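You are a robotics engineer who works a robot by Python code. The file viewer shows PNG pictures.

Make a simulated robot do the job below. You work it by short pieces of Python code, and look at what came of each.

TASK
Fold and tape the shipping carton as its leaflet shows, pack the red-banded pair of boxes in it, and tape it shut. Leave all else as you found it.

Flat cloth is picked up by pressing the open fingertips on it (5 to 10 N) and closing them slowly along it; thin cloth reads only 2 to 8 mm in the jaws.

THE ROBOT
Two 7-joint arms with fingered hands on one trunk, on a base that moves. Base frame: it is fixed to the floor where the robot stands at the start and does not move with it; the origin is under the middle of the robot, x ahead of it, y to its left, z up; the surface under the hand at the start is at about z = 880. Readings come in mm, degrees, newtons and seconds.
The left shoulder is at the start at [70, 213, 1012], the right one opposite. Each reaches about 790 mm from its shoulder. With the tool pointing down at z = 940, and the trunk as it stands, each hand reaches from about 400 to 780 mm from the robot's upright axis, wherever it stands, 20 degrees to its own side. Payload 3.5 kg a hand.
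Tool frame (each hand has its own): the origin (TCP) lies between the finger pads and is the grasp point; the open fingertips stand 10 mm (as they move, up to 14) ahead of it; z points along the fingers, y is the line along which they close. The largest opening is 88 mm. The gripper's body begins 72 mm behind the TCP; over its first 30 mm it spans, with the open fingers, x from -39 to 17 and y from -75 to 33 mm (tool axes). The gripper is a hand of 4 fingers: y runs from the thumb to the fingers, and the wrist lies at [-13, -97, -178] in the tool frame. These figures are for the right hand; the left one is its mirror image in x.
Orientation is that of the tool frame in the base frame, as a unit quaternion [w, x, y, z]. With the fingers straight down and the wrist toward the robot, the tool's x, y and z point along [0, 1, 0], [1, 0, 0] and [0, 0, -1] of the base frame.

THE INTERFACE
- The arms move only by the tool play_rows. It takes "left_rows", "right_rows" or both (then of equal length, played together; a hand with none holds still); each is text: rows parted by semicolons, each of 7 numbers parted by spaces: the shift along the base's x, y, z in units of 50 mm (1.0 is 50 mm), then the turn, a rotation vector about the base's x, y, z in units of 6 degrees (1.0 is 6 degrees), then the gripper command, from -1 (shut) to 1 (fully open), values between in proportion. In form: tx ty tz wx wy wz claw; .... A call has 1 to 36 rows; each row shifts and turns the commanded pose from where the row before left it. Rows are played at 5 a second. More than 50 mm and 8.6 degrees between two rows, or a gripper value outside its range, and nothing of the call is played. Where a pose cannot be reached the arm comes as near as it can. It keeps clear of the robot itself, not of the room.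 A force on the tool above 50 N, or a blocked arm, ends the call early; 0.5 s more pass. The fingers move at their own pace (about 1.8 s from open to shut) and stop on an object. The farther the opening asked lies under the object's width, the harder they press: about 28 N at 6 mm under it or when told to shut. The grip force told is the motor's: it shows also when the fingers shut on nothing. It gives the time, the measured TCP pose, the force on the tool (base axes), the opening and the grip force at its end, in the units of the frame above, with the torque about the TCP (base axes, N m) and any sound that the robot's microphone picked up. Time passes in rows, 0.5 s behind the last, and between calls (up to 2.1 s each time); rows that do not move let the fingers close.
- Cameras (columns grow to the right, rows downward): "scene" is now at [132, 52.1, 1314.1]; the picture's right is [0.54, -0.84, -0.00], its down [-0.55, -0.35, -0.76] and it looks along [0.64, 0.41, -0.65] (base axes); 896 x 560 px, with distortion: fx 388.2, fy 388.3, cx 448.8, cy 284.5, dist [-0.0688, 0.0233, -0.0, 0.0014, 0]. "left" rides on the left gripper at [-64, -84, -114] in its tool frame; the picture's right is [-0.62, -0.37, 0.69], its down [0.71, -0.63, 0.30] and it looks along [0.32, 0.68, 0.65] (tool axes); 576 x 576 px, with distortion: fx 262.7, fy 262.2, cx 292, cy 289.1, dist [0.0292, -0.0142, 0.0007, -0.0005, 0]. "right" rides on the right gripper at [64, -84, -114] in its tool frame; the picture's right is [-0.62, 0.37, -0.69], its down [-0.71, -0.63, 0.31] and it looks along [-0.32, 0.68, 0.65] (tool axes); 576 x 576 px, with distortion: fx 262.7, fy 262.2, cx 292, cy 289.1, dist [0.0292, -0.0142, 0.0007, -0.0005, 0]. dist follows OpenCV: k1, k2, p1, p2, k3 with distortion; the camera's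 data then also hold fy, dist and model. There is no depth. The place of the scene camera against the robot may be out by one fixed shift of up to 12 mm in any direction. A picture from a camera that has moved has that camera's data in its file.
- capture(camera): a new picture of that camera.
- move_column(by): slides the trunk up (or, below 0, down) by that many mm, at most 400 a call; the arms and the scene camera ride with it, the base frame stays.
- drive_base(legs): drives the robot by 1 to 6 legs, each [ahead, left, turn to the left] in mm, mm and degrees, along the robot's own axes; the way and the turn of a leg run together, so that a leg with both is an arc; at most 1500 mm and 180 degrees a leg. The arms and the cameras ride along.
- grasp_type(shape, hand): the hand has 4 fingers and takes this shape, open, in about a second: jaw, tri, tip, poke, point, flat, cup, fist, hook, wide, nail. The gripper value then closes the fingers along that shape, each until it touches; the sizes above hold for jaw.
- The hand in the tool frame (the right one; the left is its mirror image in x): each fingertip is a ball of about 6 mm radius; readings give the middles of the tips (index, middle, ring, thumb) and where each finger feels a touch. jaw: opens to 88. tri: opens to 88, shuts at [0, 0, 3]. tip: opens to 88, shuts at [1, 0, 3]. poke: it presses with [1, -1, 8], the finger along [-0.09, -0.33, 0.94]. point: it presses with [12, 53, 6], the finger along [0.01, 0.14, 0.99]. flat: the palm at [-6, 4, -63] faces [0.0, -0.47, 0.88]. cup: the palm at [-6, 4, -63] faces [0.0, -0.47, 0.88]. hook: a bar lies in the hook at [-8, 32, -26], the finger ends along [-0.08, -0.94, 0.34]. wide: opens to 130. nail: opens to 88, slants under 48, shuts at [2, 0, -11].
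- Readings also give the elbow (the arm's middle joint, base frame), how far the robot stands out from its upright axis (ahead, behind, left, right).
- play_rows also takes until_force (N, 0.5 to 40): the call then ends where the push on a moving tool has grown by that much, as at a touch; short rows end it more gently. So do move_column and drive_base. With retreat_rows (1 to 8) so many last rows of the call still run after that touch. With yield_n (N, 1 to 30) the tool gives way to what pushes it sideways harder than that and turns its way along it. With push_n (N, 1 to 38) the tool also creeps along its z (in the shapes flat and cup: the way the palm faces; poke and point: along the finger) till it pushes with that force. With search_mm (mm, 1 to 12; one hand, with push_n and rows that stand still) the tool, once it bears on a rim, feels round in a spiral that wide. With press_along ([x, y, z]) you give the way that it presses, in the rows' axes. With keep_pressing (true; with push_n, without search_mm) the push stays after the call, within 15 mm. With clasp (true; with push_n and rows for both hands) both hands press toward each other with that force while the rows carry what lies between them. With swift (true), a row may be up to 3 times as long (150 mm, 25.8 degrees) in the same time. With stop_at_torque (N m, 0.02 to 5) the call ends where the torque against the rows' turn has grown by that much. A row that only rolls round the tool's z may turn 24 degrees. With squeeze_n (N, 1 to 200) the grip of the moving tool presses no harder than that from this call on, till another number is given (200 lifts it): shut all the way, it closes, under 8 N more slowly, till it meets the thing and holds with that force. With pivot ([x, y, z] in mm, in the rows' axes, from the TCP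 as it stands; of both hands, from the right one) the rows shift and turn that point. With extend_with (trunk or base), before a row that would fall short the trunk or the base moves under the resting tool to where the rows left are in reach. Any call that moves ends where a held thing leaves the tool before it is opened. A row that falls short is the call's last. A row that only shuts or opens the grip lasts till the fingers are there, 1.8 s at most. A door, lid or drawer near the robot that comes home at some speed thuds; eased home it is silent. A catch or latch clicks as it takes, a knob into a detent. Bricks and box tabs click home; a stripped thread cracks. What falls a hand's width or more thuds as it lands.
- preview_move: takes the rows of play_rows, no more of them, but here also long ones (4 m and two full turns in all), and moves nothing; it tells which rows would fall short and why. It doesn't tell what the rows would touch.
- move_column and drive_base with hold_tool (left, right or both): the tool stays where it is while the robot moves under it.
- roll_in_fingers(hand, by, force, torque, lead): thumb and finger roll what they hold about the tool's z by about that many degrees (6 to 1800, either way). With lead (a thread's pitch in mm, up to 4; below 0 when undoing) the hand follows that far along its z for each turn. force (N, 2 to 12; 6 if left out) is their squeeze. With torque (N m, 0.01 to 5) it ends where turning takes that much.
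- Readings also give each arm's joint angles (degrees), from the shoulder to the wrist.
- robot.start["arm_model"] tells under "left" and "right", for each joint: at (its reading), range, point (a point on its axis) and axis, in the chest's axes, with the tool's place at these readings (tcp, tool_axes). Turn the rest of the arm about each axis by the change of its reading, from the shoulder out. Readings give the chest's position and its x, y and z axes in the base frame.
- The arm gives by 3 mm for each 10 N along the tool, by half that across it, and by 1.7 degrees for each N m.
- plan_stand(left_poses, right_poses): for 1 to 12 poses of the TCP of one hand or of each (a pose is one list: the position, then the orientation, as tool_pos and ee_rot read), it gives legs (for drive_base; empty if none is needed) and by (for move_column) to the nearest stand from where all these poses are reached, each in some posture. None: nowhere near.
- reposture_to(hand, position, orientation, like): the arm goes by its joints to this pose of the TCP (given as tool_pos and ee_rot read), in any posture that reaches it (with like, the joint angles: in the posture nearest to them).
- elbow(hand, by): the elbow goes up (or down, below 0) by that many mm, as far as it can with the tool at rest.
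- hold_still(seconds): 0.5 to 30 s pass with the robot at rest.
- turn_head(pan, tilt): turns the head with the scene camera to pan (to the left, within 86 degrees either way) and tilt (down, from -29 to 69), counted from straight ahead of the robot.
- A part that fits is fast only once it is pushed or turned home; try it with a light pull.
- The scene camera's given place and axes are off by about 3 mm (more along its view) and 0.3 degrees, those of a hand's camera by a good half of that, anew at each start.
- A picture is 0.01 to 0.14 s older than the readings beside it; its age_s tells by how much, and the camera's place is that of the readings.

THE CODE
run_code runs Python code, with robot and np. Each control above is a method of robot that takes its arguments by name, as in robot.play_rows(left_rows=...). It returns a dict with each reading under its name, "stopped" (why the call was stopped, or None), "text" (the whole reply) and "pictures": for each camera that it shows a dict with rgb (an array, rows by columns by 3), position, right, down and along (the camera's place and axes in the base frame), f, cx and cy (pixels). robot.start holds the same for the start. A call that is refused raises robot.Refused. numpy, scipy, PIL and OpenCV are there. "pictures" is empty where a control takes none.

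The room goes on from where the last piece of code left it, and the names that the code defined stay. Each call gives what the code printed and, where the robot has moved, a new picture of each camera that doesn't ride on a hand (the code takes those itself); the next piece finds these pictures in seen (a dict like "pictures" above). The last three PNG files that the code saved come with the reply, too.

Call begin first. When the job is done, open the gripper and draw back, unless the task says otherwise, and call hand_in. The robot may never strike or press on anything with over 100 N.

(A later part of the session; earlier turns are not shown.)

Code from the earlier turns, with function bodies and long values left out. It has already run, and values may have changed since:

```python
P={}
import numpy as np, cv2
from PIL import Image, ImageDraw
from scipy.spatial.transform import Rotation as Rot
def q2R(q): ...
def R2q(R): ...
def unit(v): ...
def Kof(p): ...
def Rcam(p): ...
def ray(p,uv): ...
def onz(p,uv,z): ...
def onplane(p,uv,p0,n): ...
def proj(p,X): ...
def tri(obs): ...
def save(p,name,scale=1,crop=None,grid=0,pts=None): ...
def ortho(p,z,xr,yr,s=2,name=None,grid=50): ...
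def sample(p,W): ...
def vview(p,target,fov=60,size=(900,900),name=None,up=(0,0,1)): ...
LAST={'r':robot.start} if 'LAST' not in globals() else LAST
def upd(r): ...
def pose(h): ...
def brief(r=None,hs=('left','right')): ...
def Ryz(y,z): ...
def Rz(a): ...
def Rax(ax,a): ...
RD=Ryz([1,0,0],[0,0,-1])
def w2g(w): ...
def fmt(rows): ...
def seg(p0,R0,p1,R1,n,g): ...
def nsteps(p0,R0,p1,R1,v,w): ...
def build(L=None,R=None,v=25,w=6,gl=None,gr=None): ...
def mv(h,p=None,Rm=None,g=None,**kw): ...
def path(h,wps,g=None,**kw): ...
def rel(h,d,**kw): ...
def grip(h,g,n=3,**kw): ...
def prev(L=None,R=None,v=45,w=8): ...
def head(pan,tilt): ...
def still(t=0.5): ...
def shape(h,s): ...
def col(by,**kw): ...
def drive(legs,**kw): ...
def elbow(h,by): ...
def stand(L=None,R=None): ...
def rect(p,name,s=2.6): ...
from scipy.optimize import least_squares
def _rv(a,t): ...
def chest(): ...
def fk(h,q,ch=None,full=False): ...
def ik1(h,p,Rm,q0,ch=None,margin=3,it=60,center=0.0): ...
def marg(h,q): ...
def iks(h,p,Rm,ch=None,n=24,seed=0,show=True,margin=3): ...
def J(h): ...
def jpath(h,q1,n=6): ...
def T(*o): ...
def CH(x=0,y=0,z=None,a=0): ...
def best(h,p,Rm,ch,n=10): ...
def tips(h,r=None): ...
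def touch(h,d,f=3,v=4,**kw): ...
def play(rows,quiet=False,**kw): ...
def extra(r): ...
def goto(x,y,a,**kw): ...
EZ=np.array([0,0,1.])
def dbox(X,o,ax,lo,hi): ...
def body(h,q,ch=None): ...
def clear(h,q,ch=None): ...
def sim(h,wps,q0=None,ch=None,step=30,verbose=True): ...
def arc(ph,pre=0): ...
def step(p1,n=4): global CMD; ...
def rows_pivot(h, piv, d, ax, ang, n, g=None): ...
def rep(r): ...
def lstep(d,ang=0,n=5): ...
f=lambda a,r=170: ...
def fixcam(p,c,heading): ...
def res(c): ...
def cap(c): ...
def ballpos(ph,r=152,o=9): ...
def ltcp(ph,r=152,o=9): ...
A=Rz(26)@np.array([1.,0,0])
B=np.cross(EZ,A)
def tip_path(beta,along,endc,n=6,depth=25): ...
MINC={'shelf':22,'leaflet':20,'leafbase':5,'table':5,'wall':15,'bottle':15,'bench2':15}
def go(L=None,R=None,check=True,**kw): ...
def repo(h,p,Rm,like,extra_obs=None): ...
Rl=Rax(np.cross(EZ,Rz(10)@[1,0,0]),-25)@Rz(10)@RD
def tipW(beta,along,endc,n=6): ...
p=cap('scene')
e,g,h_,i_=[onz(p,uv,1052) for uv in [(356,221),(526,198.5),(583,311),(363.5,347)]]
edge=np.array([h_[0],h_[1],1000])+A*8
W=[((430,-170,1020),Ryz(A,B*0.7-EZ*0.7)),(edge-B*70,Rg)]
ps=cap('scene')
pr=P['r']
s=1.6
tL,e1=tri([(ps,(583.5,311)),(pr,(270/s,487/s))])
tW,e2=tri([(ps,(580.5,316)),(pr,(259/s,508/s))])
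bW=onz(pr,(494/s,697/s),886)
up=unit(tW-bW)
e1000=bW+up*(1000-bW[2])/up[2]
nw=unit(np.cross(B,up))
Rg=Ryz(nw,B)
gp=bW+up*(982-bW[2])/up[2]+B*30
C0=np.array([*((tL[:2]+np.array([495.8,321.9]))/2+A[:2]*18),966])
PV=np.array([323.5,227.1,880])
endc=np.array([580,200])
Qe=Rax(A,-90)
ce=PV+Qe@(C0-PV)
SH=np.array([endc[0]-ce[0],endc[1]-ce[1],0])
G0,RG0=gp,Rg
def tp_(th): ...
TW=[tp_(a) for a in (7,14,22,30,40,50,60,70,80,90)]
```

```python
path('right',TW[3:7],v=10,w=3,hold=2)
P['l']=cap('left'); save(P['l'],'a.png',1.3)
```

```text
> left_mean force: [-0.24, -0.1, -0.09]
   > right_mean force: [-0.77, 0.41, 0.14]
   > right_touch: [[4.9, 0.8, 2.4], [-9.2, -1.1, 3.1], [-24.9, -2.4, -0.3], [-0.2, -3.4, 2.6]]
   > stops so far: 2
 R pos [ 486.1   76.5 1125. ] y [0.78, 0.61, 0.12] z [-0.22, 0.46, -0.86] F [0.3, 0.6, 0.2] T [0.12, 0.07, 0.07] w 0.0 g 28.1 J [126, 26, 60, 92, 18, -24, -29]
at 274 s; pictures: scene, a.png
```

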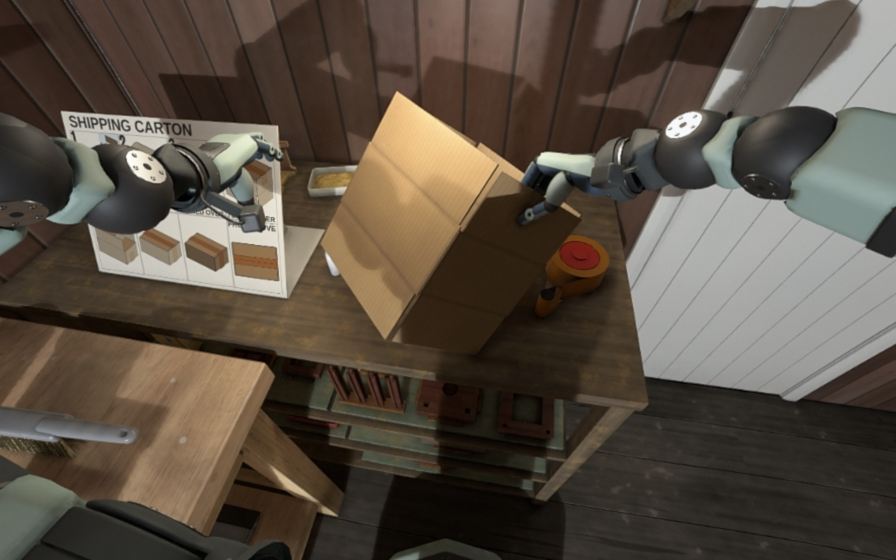

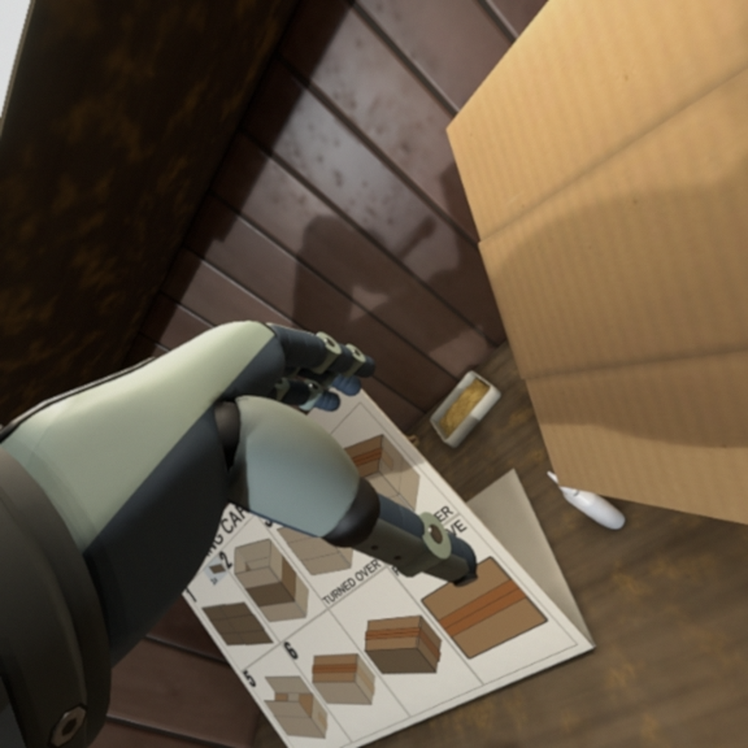

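```python
ps=cap('scene'); X,e=tri([(ps,(322,243)),(P['l'],(560/1.3,484/1.3))]); print(X,e,'bottle',tri([(ps,(326,239)),(P['l'],(549/1.3,473/1.3))]))
print('low corner',onz(ps,(477,354),880),'pred',PV+SH*0.823)
if np.hypot(X[0]-528,X[1]-420)>45:
    path('right',TW[7:],v=8,w=2.5,hold=2)
P['l']=cap('left'); save(P['l'],'a.png',1.3)
```

```text
[512.6 413.2 967. ] [0.0, 0.0] bottle (array([544.1, 426.6, 945.7]), [0.5, 0.5])
low corner [416.7 106.2 880. ] pred [490.4 104.5 880. ]
at 276 s; pictures: a.png
```

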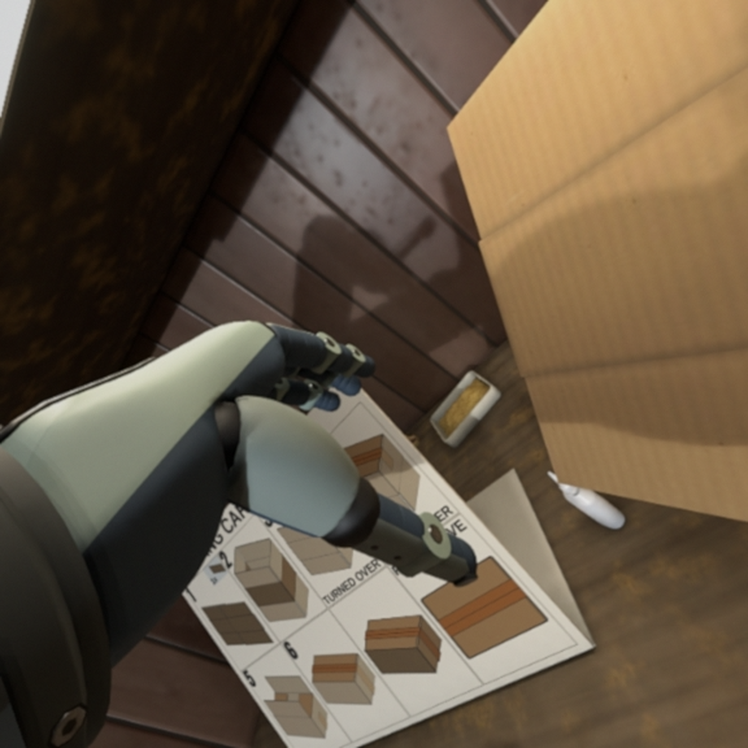

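```python
def fitpose(obs,x0):
    def res(x):
        R=Rot.from_rotvec(x[3:]).as_matrix(); return np.concatenate([proj(p,x[:3]+R@np.array(m,float))-uv for p,m,uv in obs])
    o=least_squares(res,x0); return o.x[:3],Rot.from_rotvec(o.x[3:]).as_matrix(),o.fun
pl=P['l']
# panel frame: x along L (far +), z along the sleeve axis (up +), origin at the panel's middle
obs=[(ps,(117,0,137),(397,93)),(ps,(-117,0,137),(497,164)),(ps,(-117,0,-137),(387,338)),(ps,(117,0,-137),(322,243)),(ps,(120,0,53),(371,141)),(ps,(-120,0,53),(462,228)),(ps,(-120,0,-53),(416,297)),
     (pl,(117,0,137),(447/1.3,128/1.3)),(pl,(120,0,53),(480/1.3,243/1.3)),(pl,(120,0,-53),(526/1.3,378/1.3)),(pl,(117,0,-137),(560/1.3,484/1.3))]
t,R,f_=fitpose(obs,np.r_[530,250,1050,Rot.from_matrix(Rax(A,30)@Rz(26)).as_rotvec()]); print(t,np.round(R,2).tolist(),f_)
for m in [(117,0,-137),(-117,0,-137),(117,-170,-137),(-117,-170,-137)]: print(m,t+R@m)
print('bottle base',onz(ps,(334,273),880),onz(pl,(617/1.3,521/1.3),885),'tip',tri([(P['f8'],(342/1.6,826/1.6)),(P['c3'],(535/1.8,674/1.8)),(P['l6'],(430/1.5,694/1.5))]))
```

```text
[ 485.6  257.7 1091.9] [[0.65, -0.6, 0.46], [0.76, 0.5, -0.41], [0.02, 0.62, 0.78]] [-1.2 -3.8  1.5  1.  -0.8  1.6 -1.6 -1.5 -2.1 -0.9 -1.7 -0.2  0.9 -1.8  1.9  0.7  1.6  0.6 -0.6  0.3  2.  -1.3]
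(117, 0, -137) [497.8 403.3 986.5]
(-117, 0, -137) [346.3 225.  982.5]
(117, -170, -137) [600.6 318.3 881. ]
(-117, -170, -137) [449.1 140.  877.1]
bottle base [519.3 414.2 880. ] [516.6 411.6 885. ] tip (array([523.3, 416.3, 971.8]), [1.2, 0.3, 1.0])
at 276 s; pictures: none, as the robot has not moved
```

```python
p0,R0=pose('right')
path('right',[(p0+np.array([-5,-25,2]),Rz(-15)@R0),(p0+np.array([-5,-35,2]),Rz(-40)@R0)],v=6,w=2.5,hold=2)
P['l']=pl=cap('left'); ps=cap('scene'); save(P['l'],'a.png',1.3); save(ps,'b.png',2.5,(280,60,680,400),grid=20)
```

```text
> left_mean force: [0.07, -0.12, 0.07]
   > right_mean force: [-0.46, 0.04, -0.12]
   > right_touch: [[4.8, 1.1, 1.5], [-10.1, -1.7, 2.9], [-22.9, -0.4, -1.2], [-1.5, -4.5, 2.8]]
   > stops so far: 2
 R pos [ 481.5   41.  1129.1] y [0.99, -0.04, 0.12] z [0.12, 0.49, -0.86] F [0.0, -0.2, -0.3] T [0.05, 0.01, 0.03] w 0.0 g 28.3 J [139, 25, 60, 113, 40, 8, 11]
at 283 s; pictures: scene, a.png, b.png
```

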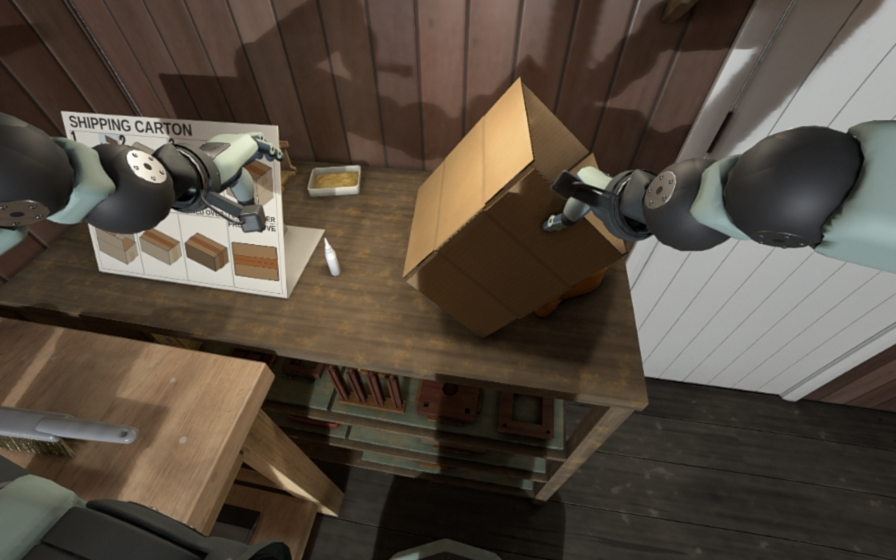

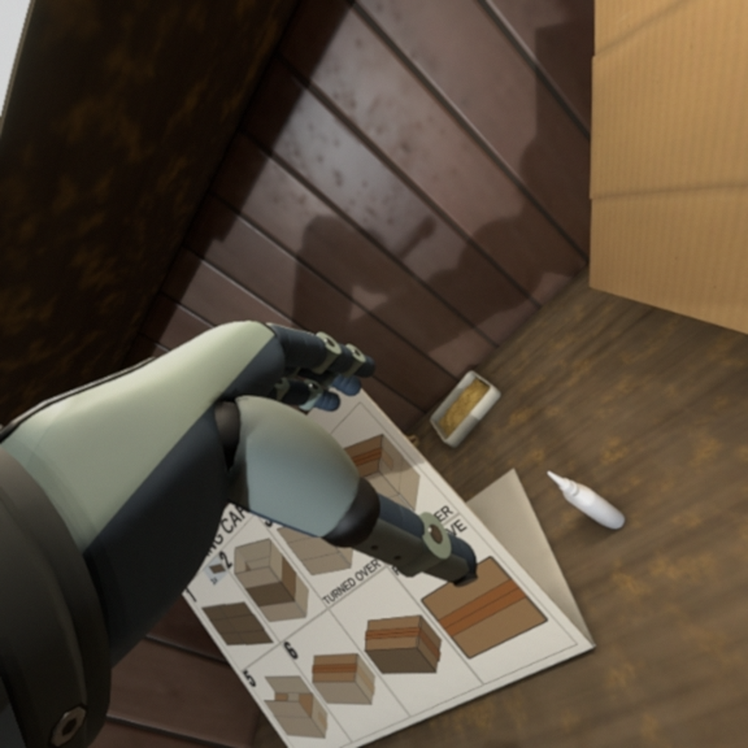

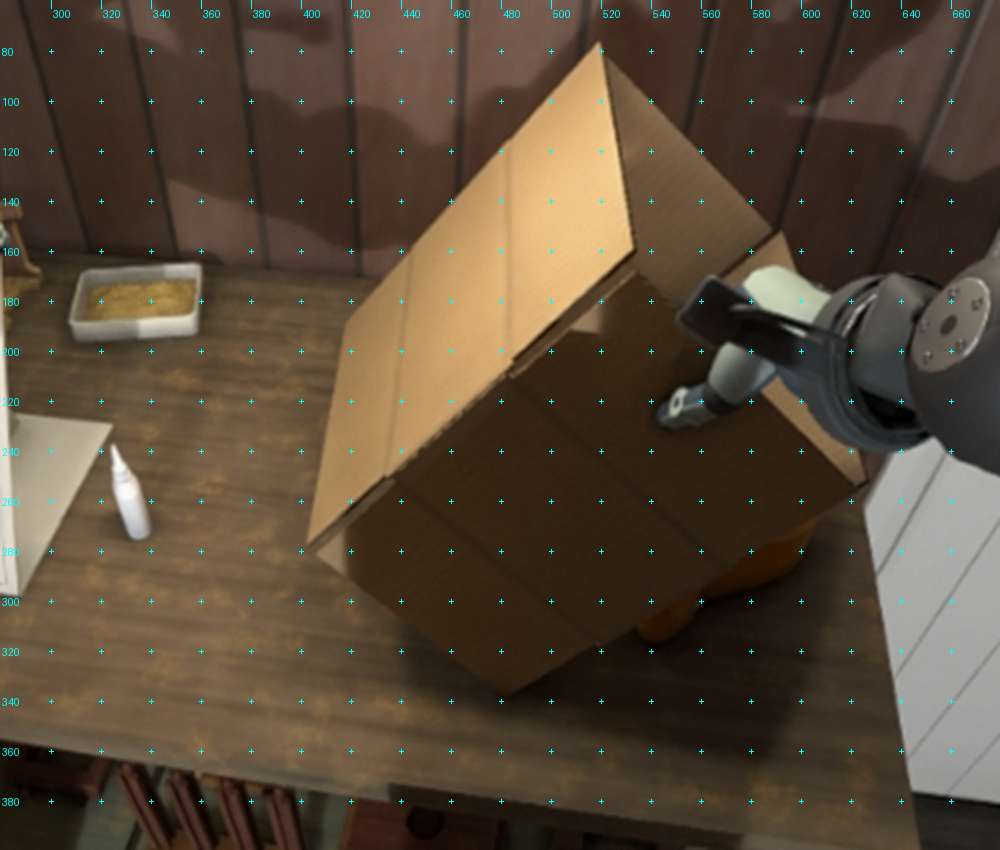

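```python
obs=[(ps,(117,0,137),(519,76)),(ps,(-117,0,137),(533,159)),(ps,(-117,0,-137),(402.5,277)),(ps,(117,0,-137),(417.5,189)),(ps,(120,0,53),(482.5,118)),(ps,(-120,0,53),(484,204)),(ps,(-120,0,-53),(435,250)),
     (pl,(120,0,53),(593/1.3,56/1.3)),(pl,(120,0,-53),(590/1.3,199/1.3)),(pl,(117,0,-137),(590/1.3,287/1.3))]
t,R,f_=fitpose(obs,np.r_[530,150,1090,Rot.from_matrix(Rax([1,0,0],35)).as_rotvec()]); print(t,np.round(R,2).tolist(),f_)
for m in [(117,0,-137),(-117,0,-137),(117+30,-168,-137),(-117+30,-168,-137)]: print(m,t+R@m)
print('low corner',onz(ps,(483,337),880))
p0,R0=pose('right'); print('grip in panel frame',R.T@(p0-t))
```

```text
[ 587.8  182.6 1094.4] [[0.98, -0.17, 0.13], [0.21, 0.77, -0.6], [0.0, 0.62, 0.79]] [ 0.2 -0.7  1.  -0.7 -0.6  1.1  0.  -1.2  0.1 -3.4 -0.   0.9 -1.3  0.4  1.3  2.1  0.9 -0.2  0.2 -0.7]
(117, 0, -137) [684.8 290.  987.1]
(-117, 0, -137) [456.1 240.6 986.2]
(147, -168, -137) [742.4 167.1 883.5]
(-87, -168, -137) [513.7 117.7 882.7]
low corner [451.6 103.5 880. ]
grip in panel frame [-133.7  -69.6   99.2]
at 283 s; pictures: none, as the robot has not moved
```

```python
A2=unit([R[0,0],R[1,0],0]); PV2=np.array([451.6,103.5,880])
W=[(PV2+Rax(A2,-a)@(p0-PV2)+np.array([15,0,0])*a/38,Rax(A2,-a)@R0) for a in (10,20,30,38)]
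print(W[-1][0],W[-1][1]); sim('right',W)
path('right',W,v=8,w=2.5,hold=2)
ps=cap('scene'); save(ps,'b.png',2.5,(280,60,680,400),grid=20)
```

```text
[ 461.1  204.9 1117.8] [[-0.1  1.   0.3]
 [ 1.   0.1 -0.1]
 [-0.1  0.2 -1. ]]
 sim right: err 18 margin 2 q [126, -21, 83, 70, 82, 13, -8] elb [ 241.  -41. 1325.] {}
Traceback (most recent call last):
  File "code63", line 5, in <module>
    path('right',W,v=8,w=2.5,hold=2)
    ~~~~^^^^^^^^^^^^^^^^^^^^^^^^^^^^
  File "code51", line 14, in go
    if me>12: raise RuntimeError(f'{h} model IK error {me:.0f}')
              ^^^^^^^^^^^^^^^^^^^^^^^^^^^^^^^^^^^^^^^^^^^^^^^^^^
RuntimeError: right model IK error 18
at 283 s; pictures: none, as the robot has not moved
```

```python
Rend=Ryz([1,0.05,0],[0.08,-0.03,-1]); rv=Rot.from_matrix(Rend@(Rax(A2,-38)@R0).T).as_rotvec()
W=[(PV2+Rax(A2,-a)@(p0-PV2)+np.array([22,-42,0])*a/38,Rot.from_rotvec(rv*a/38).as_matrix()@Rax(A2,-a)@R0) for a in (10,20,30,38)]
print(W[-1][0]); sim('right',W); prev(R=W)
path('right',W,v=8,w=2.5,hold=2)
ps=cap('scene'); save(ps,'b.png',2.5,(280,60,680,400),grid=20)
```

```text
[ 468.1  162.9 1117.8]
 sim right: err 0 margin 4 q [140, -19, 63, 74, 62, -15, 2] elb [ 210.  -53. 1369.] {}
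every row is in reach
right fingertips at the last pose, as now bent (base frame): [[471.0, 167.0, 1115.0], [472.0, 152.0, 1115.0], [472.0, 139.0, 1118.0], [461.0, 161.0, 1115.0]]
   > left_mean force: [0.49, 0.26, -0.15]
   > right_mean force: [-0.86, 2.15, 8.33]
   > right_touch: [[5.0, -0.3, 2.5], [-9.8, -1.5, 1.1], [-22.5, -2.9, -1.4], [1.3, -4.3, 3.2]]
   > stops so far: 2
 R pos [ 468.8  163.  1121. ] y [1.0, 0.05, 0.08] z [0.08, -0.03, -1.0] F [-0.8, 2.0, 7.4] T [0.02, 0.05, 0.01] w 0.0 g 28.4 J [132, -16, 74, 71, 74, -6, -6]
at 291 s; pictures: scene, b.png
```

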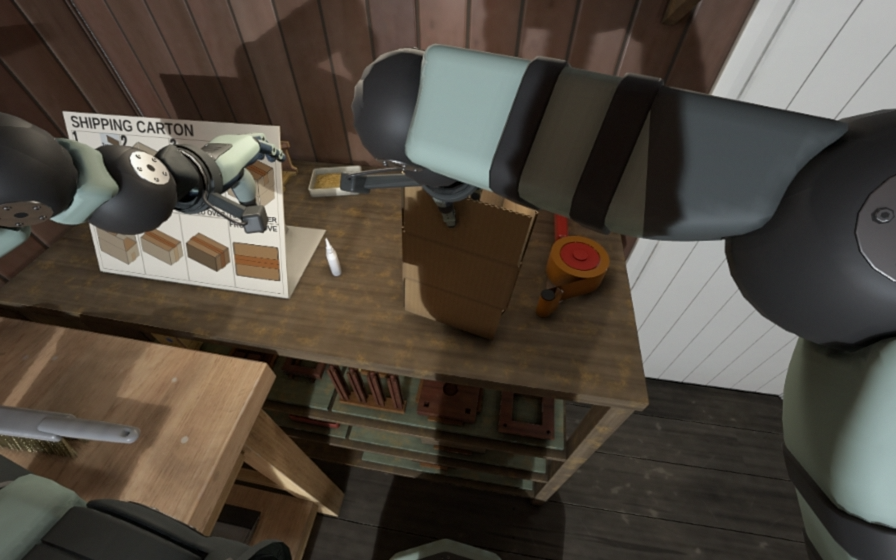

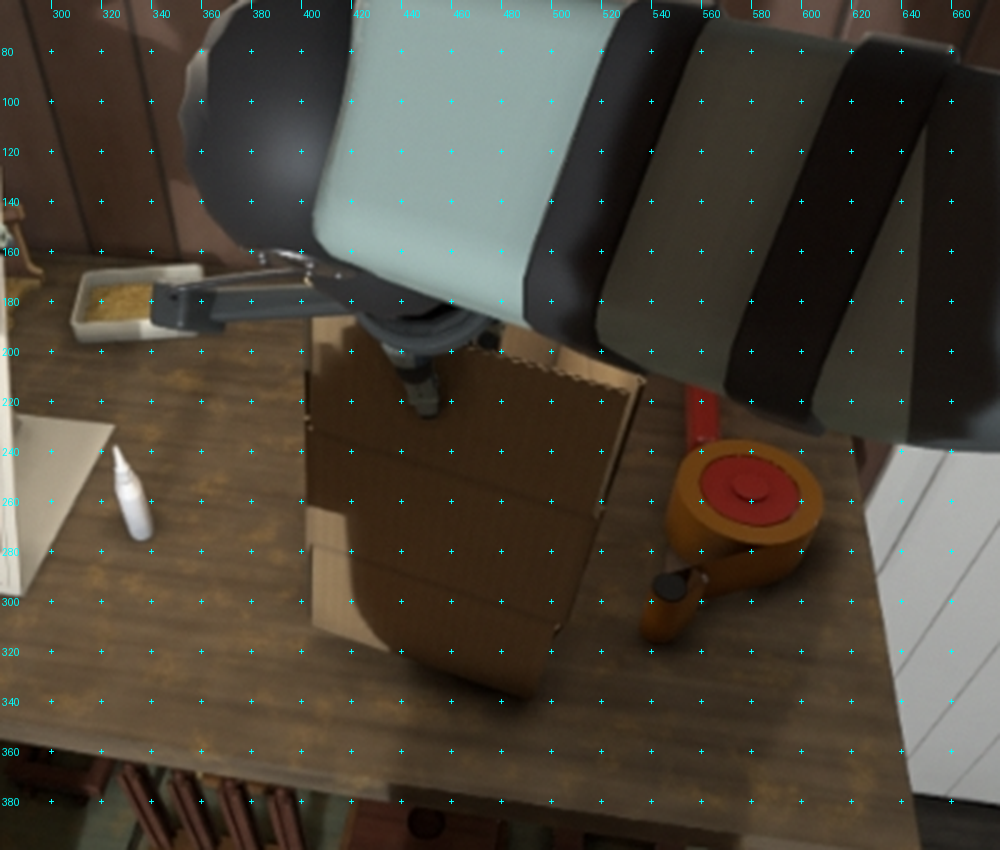

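```python
rel('right',(0,0,4),hold=2,quiet=True); print(LAST['r']['right_contact_force'])
grip('right',w2g(45),6,quiet=True)
p0,R0=pose('right')
W=[(p0+np.array([-3,-10,62]),R0),((430,0,1190),Rax([0,1,0],-15)@RD),((420,-200,1150),Rax([0,1,0],-15)@RD)]
sim('right',W); path('right',W,v=15)
col(100)
ps=head(10,45); save(ps,'a.png',2.5,(280,120,680,460),grid=20); P['s']=ps
```

```text
[-0.3, 0.5, 2.4]
 sim right: err 0 margin 7 q [154, 58, 60, 131, 70, 8, -20] elb [ 115. -406. 1327.] {}
   > stops so far: 2
 R pos [ 420.5 -199.6 1150. ] y [0.96, 0.0, 0.26] z [0.26, -0.0, -0.96] F [0.9, 0.2, 0.4] T [0.03, 0.01, -0.02] w 44.1 g 0.0 J [156, 57, 57, 132, 69, 8, -19]
   > stops so far: 2
chest [-42.6, 41.1, 1271.1] [-835.0, 5.0]
at 308 s; pictures: scene, a.png
```

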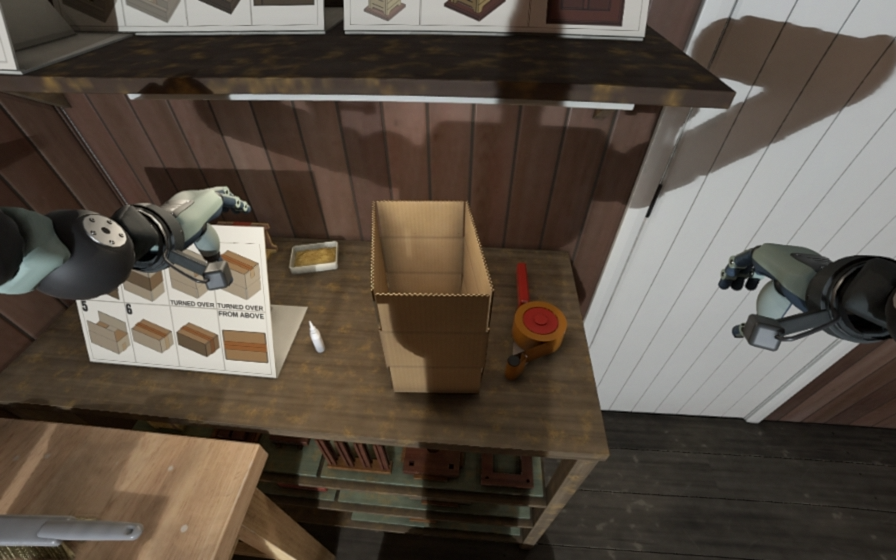

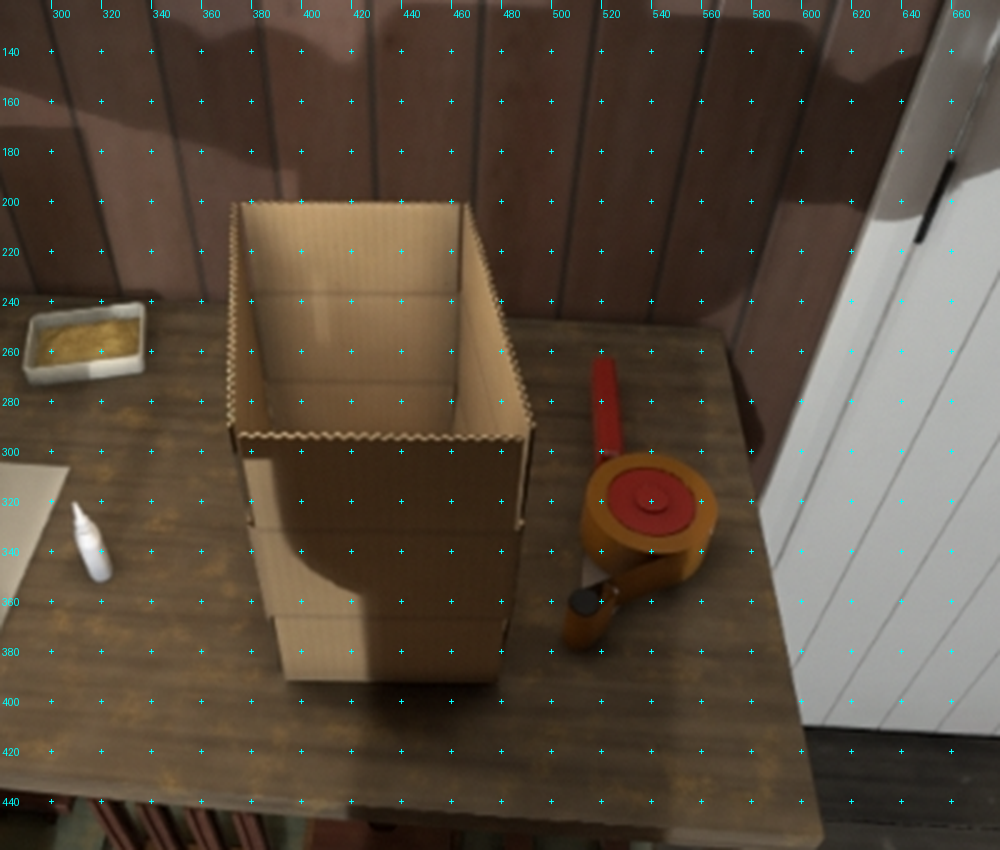

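```python
_col0=col; _goto0=goto
def col(by,**kw):
    if not kw.get('hold_tool'):
        c,Rc=chest()
        for h in ('left','right'):
            c0=clear(h,J(h))
            for t in (0.5,1):
                bad={k:round(v) for k,v in clear(h,J(h),(c+EZ*by*t,Rc)).items() if v<MINC[k] and v<c0[k]-3}
                if bad: raise RuntimeError(f'{h} clearance {bad}')
    return _col0(by,**kw)
def goto(x,y,a,**kw):
    bx,by,ba=LAST['r']['robot x, y, heading']; c,Rc=chest()
    if not kw.get('hold_tool'):
        seq=[(np.array([bx+(x-bx)*t,by+(y-by)*t,c[2]]),Rz(ba)) for t in np.linspace(0,1,6)]+[(np.array([x,y,c[2]]),Rz(ba+(a-ba)*t)) for t in np.linspace(0,1,8)]
        for h in ('left','right'):
            c0=clear(h,J(h))
            for ch in seq:
                bad={k:round(v) for k,v in clear(h,J(h),ch).items() if v<MINC[k] and v<c0[k]-6}
                if bad: raise RuntimeError(f'{h} clearance {bad}')
    return _goto0(x,y,a,**kw)
for z in (1150,1155):
    fl,fr,nr,nl=[onz(ps,uv,z) for uv in [(374,200.5),(466,200.5),(493,290),(371,290)]]
    print(z,fl,fr,nr,nl,[round(np.linalg.norm(a-b),1) for a,b in [(fl,fr),(fr,nr),(nr,nl),(nl,fl),(fl,nr),(fr,nl)]])
    a=unit(fl+fr-nl-nr); b=unit(fl+nl-fr-nr); print('head',np.degrees(np.arctan2(a[1],a[0])),'angle',np.degrees(np.arccos(a@b)),(fl+fr+nl+nr)/4)
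print(onz(ps,(394,392),883),onz(ps,(478,392.5),883))
```

```text
1150 [ 689.5  309.1 1150. ] [ 719.5  138.6 1150. ] [ 493.7   66.2 1150. ] [ 462.4  239.3 1150. ] [np.float64(173.1), np.float64(237.2), np.float64(175.9), np.float64(237.6), np.float64(312.1), np.float64(276.2)]
head 17.435637962897793 angle 82.67905914647233 [ 591.3  188.3 1150. ]
1155 [ 682.1  305.9 1155. ] [ 711.7  137.6 1155. ] [ 488.7   66.1 1155. ] [ 457.8  237.  1155. ] [np.float64(170.9), np.float64(234.2), np.float64(173.7), np.float64(234.7), np.float64(308.1), np.float64(272.7)]
head 17.435637962897793 angle 82.67905914647233 [ 585.1  186.7 1155. ]
[452.5 229.8 883. ] [480.3  71.5 883. ]
at 308 s; pictures: none, as the robot has not moved
```

```python
def AB(h): a=Rz(h)@np.array([1.,0,0]); return a,np.cross(EZ,a)
def pinchposes(c,hd,sk,sr=-65,sl=45,z=1134,tilt=58):
    a,b=AB(hd); w=b*np.cos(np.radians(sk))+a*np.sin(np.radians(sk)); c=np.array([c[0],c[1],z])
    tz=a*np.cos(np.radians(tilt))-EZ*np.sin(np.radians(tilt))
    return (c+w*85.5+a*sl,Ryz(-b,tz)),(c-w*85.5+a*sr,Ryz(b,tz))
Lp,Rp=pinchposes((585,187),17.4,7.3)
Le,Re=pinchposes((575,195),5,-19)
for ch in [CH(30,60,1270,0),CH(30,100,1270,0),CH(30,80,1200,0),CH(0,80,1200,0)]:
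    print(ch[0])
    for h,a,b in (('left',Lp,Le),('right',Rp,Re)):
        q,e=ik1(h,a[0]-a[1][:,2]*45,a[1],J(h),ch,center=10); print('  ',round(e),end=''); sim(h,[a,b],q,ch)
```

```text
[  30.   60. 1270.]
   0 sim left: err 0 margin 40 q [127, 57, 51, 103, 29, -18, -128] elb [ 252.  505. 1367.] {'shelf': 23}
   0 sim right: err 0 margin 38 q [120, 20, 63, 104, 25, -2, -105] elb [ 351. -233. 1403.] {'shelf': 59}
[  30.  100. 1270.]
   0 sim left: err 0 margin 39 q [126, 52, 53, 105, 28, -14, -123] elb [ 270.  529. 1375.] {'shelf': 20}
   0 sim right: err 0 margin 35 q [121, 27, 62, 107, 25, -3, -108] elb [ 339. -228. 1399.] {'shelf': 61}
[  30.   80. 1200.]
   0 sim left: err 0 margin 37 q [132, 54, 59, 101, 39, -22, -124] elb [ 253.  514. 1320.] {'shelf': 29}
   0 sim right: err 0 margin 40 q [127, 25, 68, 103, 32, -11, -103] elb [ 328. -233. 1359.] {'shelf': 63}
[   0.   80. 1200.]
   0 sim left: err 0 margin 37 q [132, 48, 54, 93, 32, -26, -123] elb [ 240.  494. 1332.] {'shelf': 33}
   0 sim right: err 0 margin 41 q [127, 21, 64, 95, 28, -15, -105] elb [ 303. -218. 1360.] {'shelf': 63}
at 308 s; pictures: none, as the robot has not moved
```

```python
col(-70)
mv('left',(420,340,1200),Ryz([0.5,-0.8,0.3],[0.55,0.1,-0.83]),g=w2g(46),quiet=True)
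goto(5,80,0)
pre=lambda a,d: (a[0]-a[1][:,2]*d,a[1])
go(L=[(Lp[0]-Lp[1][:,2]*60+np.array([-60,20,0]),Lp[1]),pre(Lp,52)],R=[((440,-40,1200),Rp[1]),pre(Rp,52)],gl=w2g(46),gr=w2g(46),v=25)
P['l']=cap('left'); P['r']=cap('right'); P['s']=cap('scene')
def both(name='a.png',pts=None):
    save(P['l'],'t1.jpg',1.3,pts=pts); save(P['r'],'t2.jpg',1.3,pts=pts); Image.fromarray(np.hstack([np.array(Image.open('t1.jpg')),np.array(Image.open('t2.jpg'))])).save(name)
both(pts=[fl,fr,nr,nl,Lp[0],Rp[0]])
```

```text
> stops so far: 2
chest [-43.5, 40.7, 1200.2] [-765.0, 75.0]
   > stops so far: 2
base [8.5, 76.9, -0.6] None
   > stops so far: 2
 L pos [ 587.3  276.4 1179.6] y [0.3, -0.95, 0.0] z [0.5, 0.16, -0.85] F [-0.4, -0.3, -0.6] T [-0.01, 0.01, -0.01] w 45.5 g 0.0 J [137, 48, 62, 97, 45, -18, -112]
 R pos [ 510.2   75.2 1178.5] y [-0.3, 0.95, 0.01] z [0.5, 0.16, -0.85] F [-0.3, -0.2, 0.2] T [0.05, -0.02, -0.02] w 45.3 g 0.0 J [133, 32, 67, 102, 29, -29, -113]
at 323 s; pictures: scene, a.png
```

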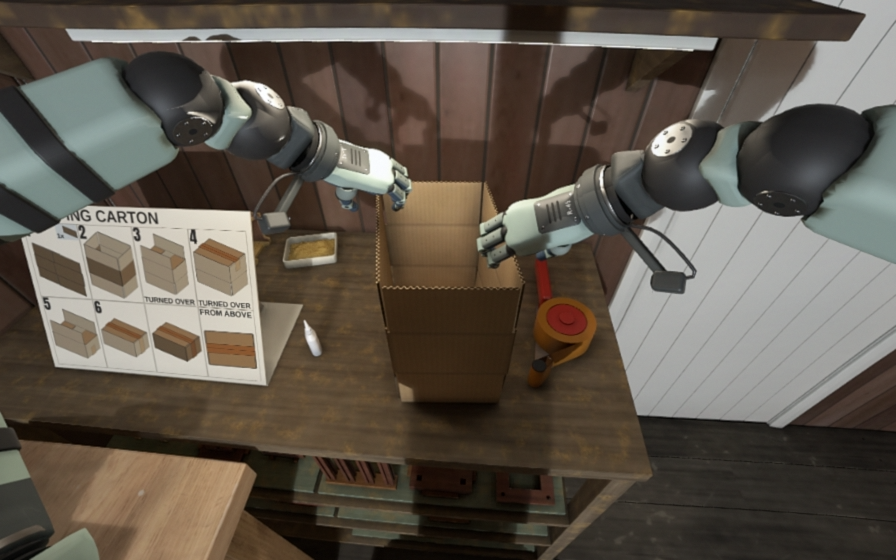

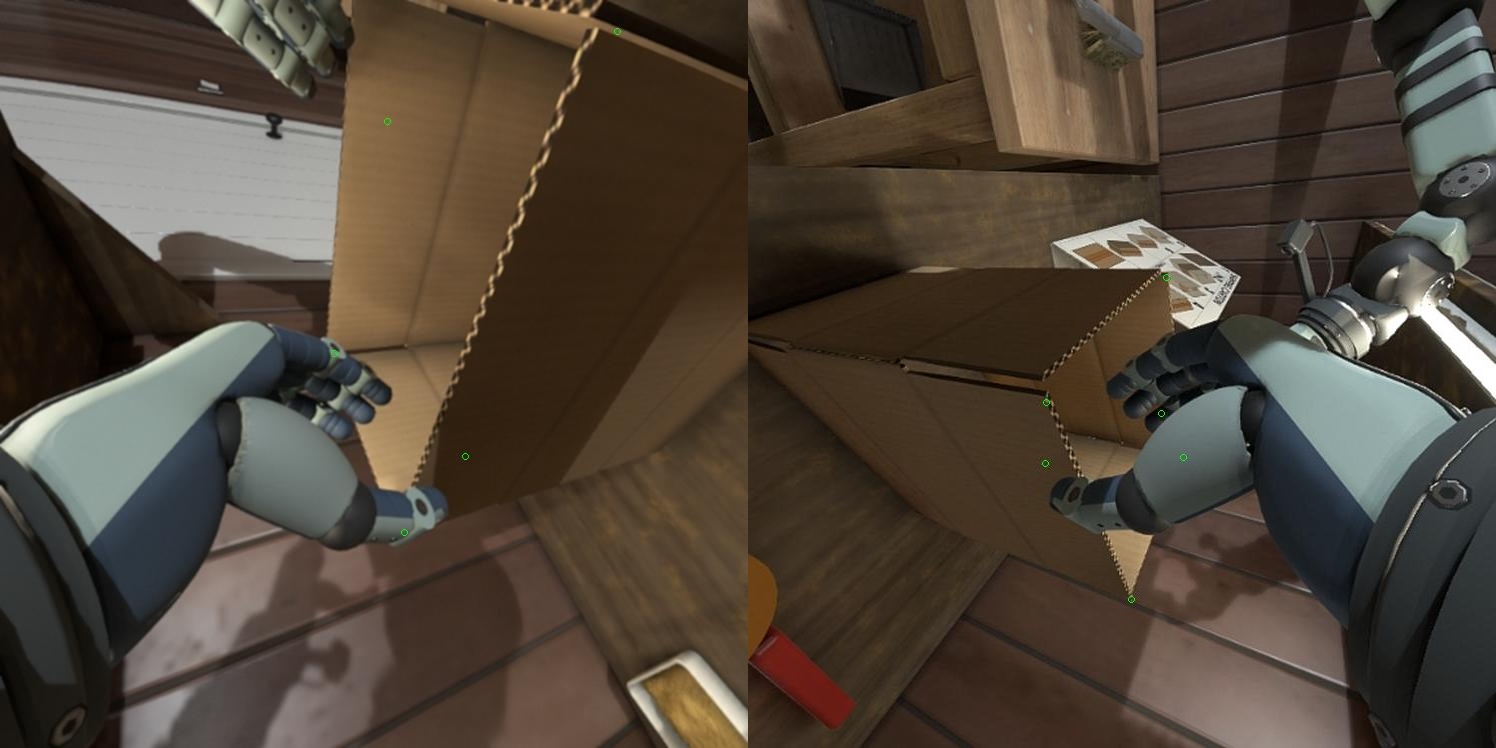

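```python
go(L=Lp,R=Rp,v=10,until_force=4,quiet=True)
r=play({'left':[[0]*6+[-1]]*6,'right':[[0]*6+[-1]]*6})
def shear(c,hd,sk,**kw):
    a,b=pinchposes(c,hd,sk); r=go(L=a,R=b,v=6,w=1.5,hold=2,quiet=True,**kw); aa,bb=AB(hd)
    F=np.array(r['left_mean force']); G=np.array(r['right_mean force'])
    print(sk,'L',np.array([F@aa,F@bb,F[2]]),r['left_wrist_torque'],'R',np.array([G@aa,G@bb,G[2]]),r['right_wrist_torque'])
shear((580,190),11,0); shear((575,195),5,-10); shear((575,195),5,-18)
P['s']=cap('scene'); ortho(P['s'],1155,(380,780),(20,380),2.2,'a.png')
shear((575,195),5,-9); shear((575,195),5,0)
P['s']=cap('scene'); ortho(P['s'],1155,(380,780),(20,380),2.2,'b.png')
```

```text
> left_mean force: [-0.02, -0.48, 0.05]
   > left_touch: [[-5.6, 1.6, 3.4], [9.7, 1.4, 2.2], [23.2, -0.2, -0.4], [-0.1, -3.5, 2.3]]
   > right_mean force: [0.22, 0.29, 0.11]
   > right_touch: [[5.1, -0.9, 4.4], [-10.4, -1.1, 3.1], [-22.9, -0.8, 0.5], [0.1, -3.7, 3.4]]
   > stops so far: 2
 L pos [ 610.2  284.8 1133.3] y [0.3, -0.96, 0.0] z [0.51, 0.16, -0.85] F [0.4, -1.0, 0.6] T [0.03, 0.0, -0.11] w 0.0 g 27.9 J [131, 48, 59, 95, 39, -16, -115]
 R pos [ 536.4   80.7 1133.2] y [-0.3, 0.95, -0.01] z [0.5, 0.15, -0.85] F [0.3, -0.3, 0.2] T [-0.05, -0.02, 0.13] w 0.0 g 27.8 J [127, 29, 64, 98, 25, -26, -117]
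0 L [0.3 0.5 0. ] [0.04, 0.0, -0.12] R [-0.1 -0.2  0.1] [-0.05, 0.02, 0.14]
-10 L [0.7 0.2 0.4] [0.04, 0.01, -0.08] R [-0.4  0.4 -0.7] [-0.08, 0.04, 0.14]
-18 L [0.4 0.1 0.2] [0.03, 0.0, -0.08] R [-0.7 -0.1  0.1] [-0.07, -0.01, 0.16]
-9 L [0.4 0.6 0.1] [0.05, -0.01, -0.1] R [ 0.2 -0.4  0.5] [-0.05, 0.04, 0.1]
0 L [-0.2  0.  -0.2] [0.04, 0.01, -0.1] R [-0.1  0.3 -0.1] [-0.03, 0.04, 0.12]
at 336 s; pictures: scene, a.png, b.png
```

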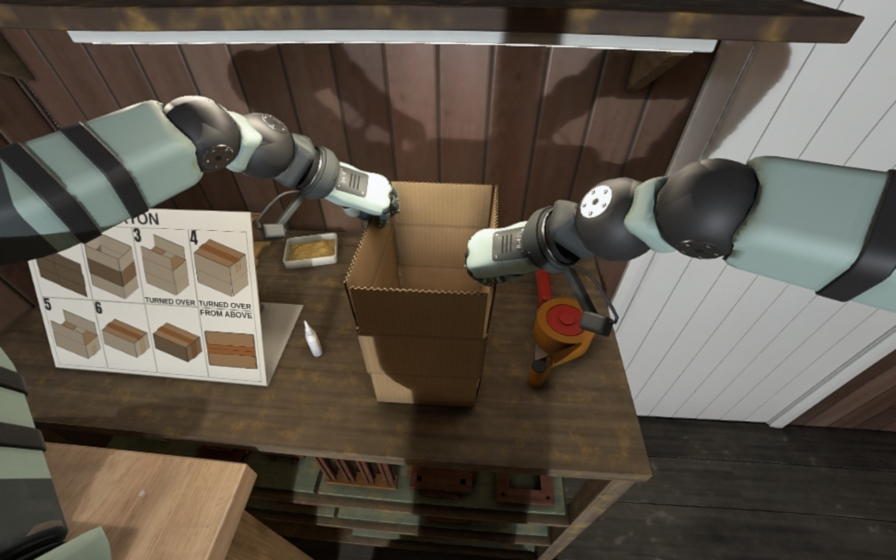

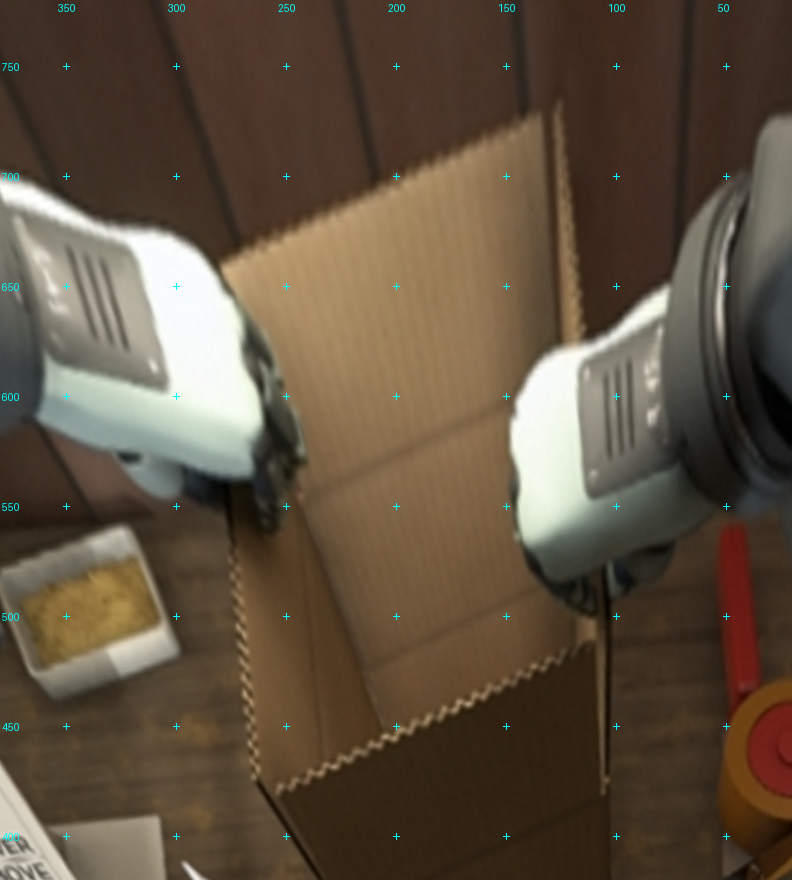

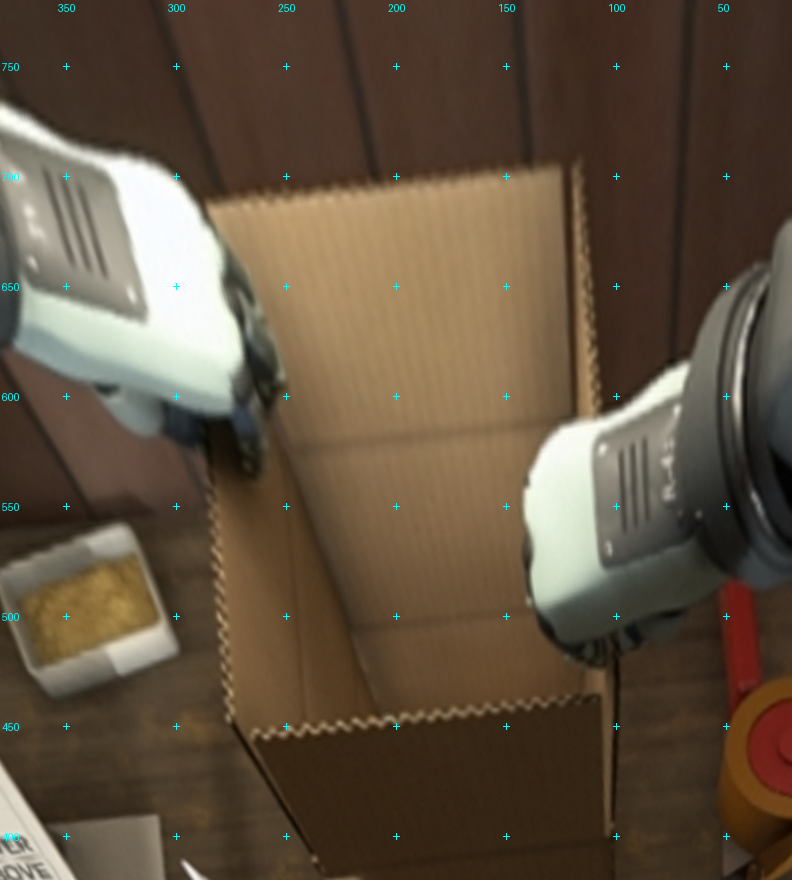

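```python
g=w2g(40)
r=play({'left':[[0]*6+[g]]*5,'right':[[0]*6+[g]]*5},quiet=True)
Lp,Rp=pose('left'),pose('right')
go(L=[pre(Lp,55),(pre(Lp,55)[0]+np.array([-50,60,5]),Lp[1])],R=[pre(Rp,55),(pre(Rp,55)[0]+np.array([-20,-80,5]),Rp[1])],v=15,quiet=True)
P['l']=cap('left'); P['r']=cap('right'); P['s']=cap('scene')
ortho(P['s'],1155,(380,780),(20,380),2.2,'a.png'); both('b.png')
```

```text
Traceback (most recent call last):
  File "code70", line 5, in <module>
    go(L=[pre(Lp,55),(pre(Lp,55)[0]+np.array([-50,60,5]),Lp[1])],R=[pre(Rp,55),(pre(Rp,55)[0]+np.array([-20,-80,5]),Rp[1])],v=15,quiet=True)
    ~~^^^^^^^^^^^^^^^^^^^^^^^^^^^^^^^^^^^^^^^^^^^^^^^^^^^^^^^^^^^^^^^^^^^^^^^^^^^^^^^^^^^^^^^^^^^^^^^^^^^^^^^^^^^^^^^^^^^^^^^^^^^^^^^^^^^^^^
  File "code51", line 13, in go
    if bad: raise RuntimeError(f'{h} clearance {bad}')
            ^^^^^^^^^^^^^^^^^^^^^^^^^^^^^^^^^^^^^^^^^^
RuntimeError: left clearance {'shelf': 17}
at 338 s; pictures: scene
```

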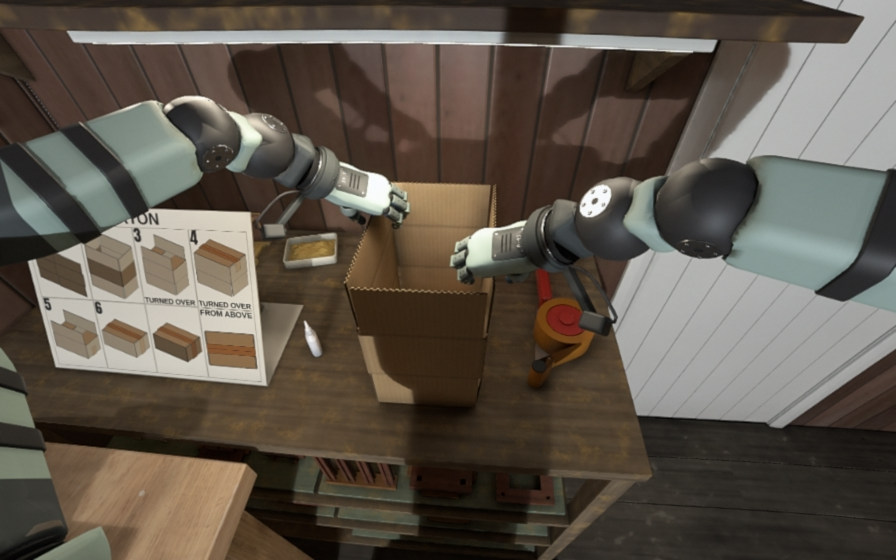

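```python
P['s']=ps=cap('scene'); ortho(P['s'],1153,(380,780),(20,380),2.2,'a.png')
A,B=AB(5); BC=np.array([575,195,0.])
def bx(s,l,z): return BC+A*s+B*l+EZ*z
Lp=pose('left'); Rp=pose('right')
mv('left',Lp[0]-A*45,None,v=10,quiet=True); grip('left',-1,6,quiet=True)
p0,R0=pose('left'); hp=bx(0,85.5,1071); Q=Rax(A,-18)
W=[(hp+Rax(A,-a)@(p0-hp),Rax(A,-a)@R0) for a in (6,12,18)]; print(W[-1][0]); sim('left',W)
path('left',W,v=8,w=3)
Rn=Rax(B,-10)@Rz(5)@RD
W=[pre(Rp,55),(bx(-150,-60,1190),Ryz(A+B,A*0.3-EZ)),(bx(-175,-15,1180),Rn)]
sim('right',W); path('right',W,v=20)
grip('right',-1,5,quiet=True)
P['l']=cap('left'); P['r']=cap('right'); both('b.png',pts=[bx(-120,85,1071),bx(-120,-85,1071),bx(120,85,1071),bx(120,-85,1071),bx(-120,82,1150),bx(-120,-82,1150),bx(120,82,1150),bx(120,-82,1150)])
```

```text
[ 564.   299.1 1132.8]
 sim left: err 0 margin 39 q [126, 67, 61, 101, 25, -29, -123] elb [ 204.  551. 1269.] {'shelf': 66}
   > left_touch: [[-6.0, 1.0, 2.3], [10.9, -0.7, 1.6], [23.0, -1.1, -0.9], [-0.6, -3.2, 2.1]]
   > right_touch: [[13.6, 32.3, -35.8], -, -, -]
   > stops so far: 2
 L pos [ 562.9  300.2 1134.1] y [0.08, -0.95, 0.31] z [0.55, -0.22, -0.8] F [-2.2, -1.4, 2.4] T [0.17, -0.03, -0.1] w 0.2 g 28.0 J [127, 67, 60, 102, 25, -29, -123]
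 sim right: err 0 margin 12 q [152, -5, 81, 109, 72, -9, 22] elb [ 219.  -79. 1453.] {}
   > left_touch: [[-4.3, 0.7, 1.5], [9.3, 0.0, 1.2], [22.7, -1.2, -2.1], [-0.1, -2.5, 1.4]]
   > stops so far: 2
 R pos [ 403.6  163.8 1179.9] y [0.98, 0.09, 0.17] z [0.17, 0.01, -0.99] F [0.7, 0.0, -0.5] T [0.02, 0.02, 0.0] w 39.2 g 0.1 J [152, -5, 81, 110, 72, -9, 22]
at 352 s; pictures: scene, a.png, b.png
```

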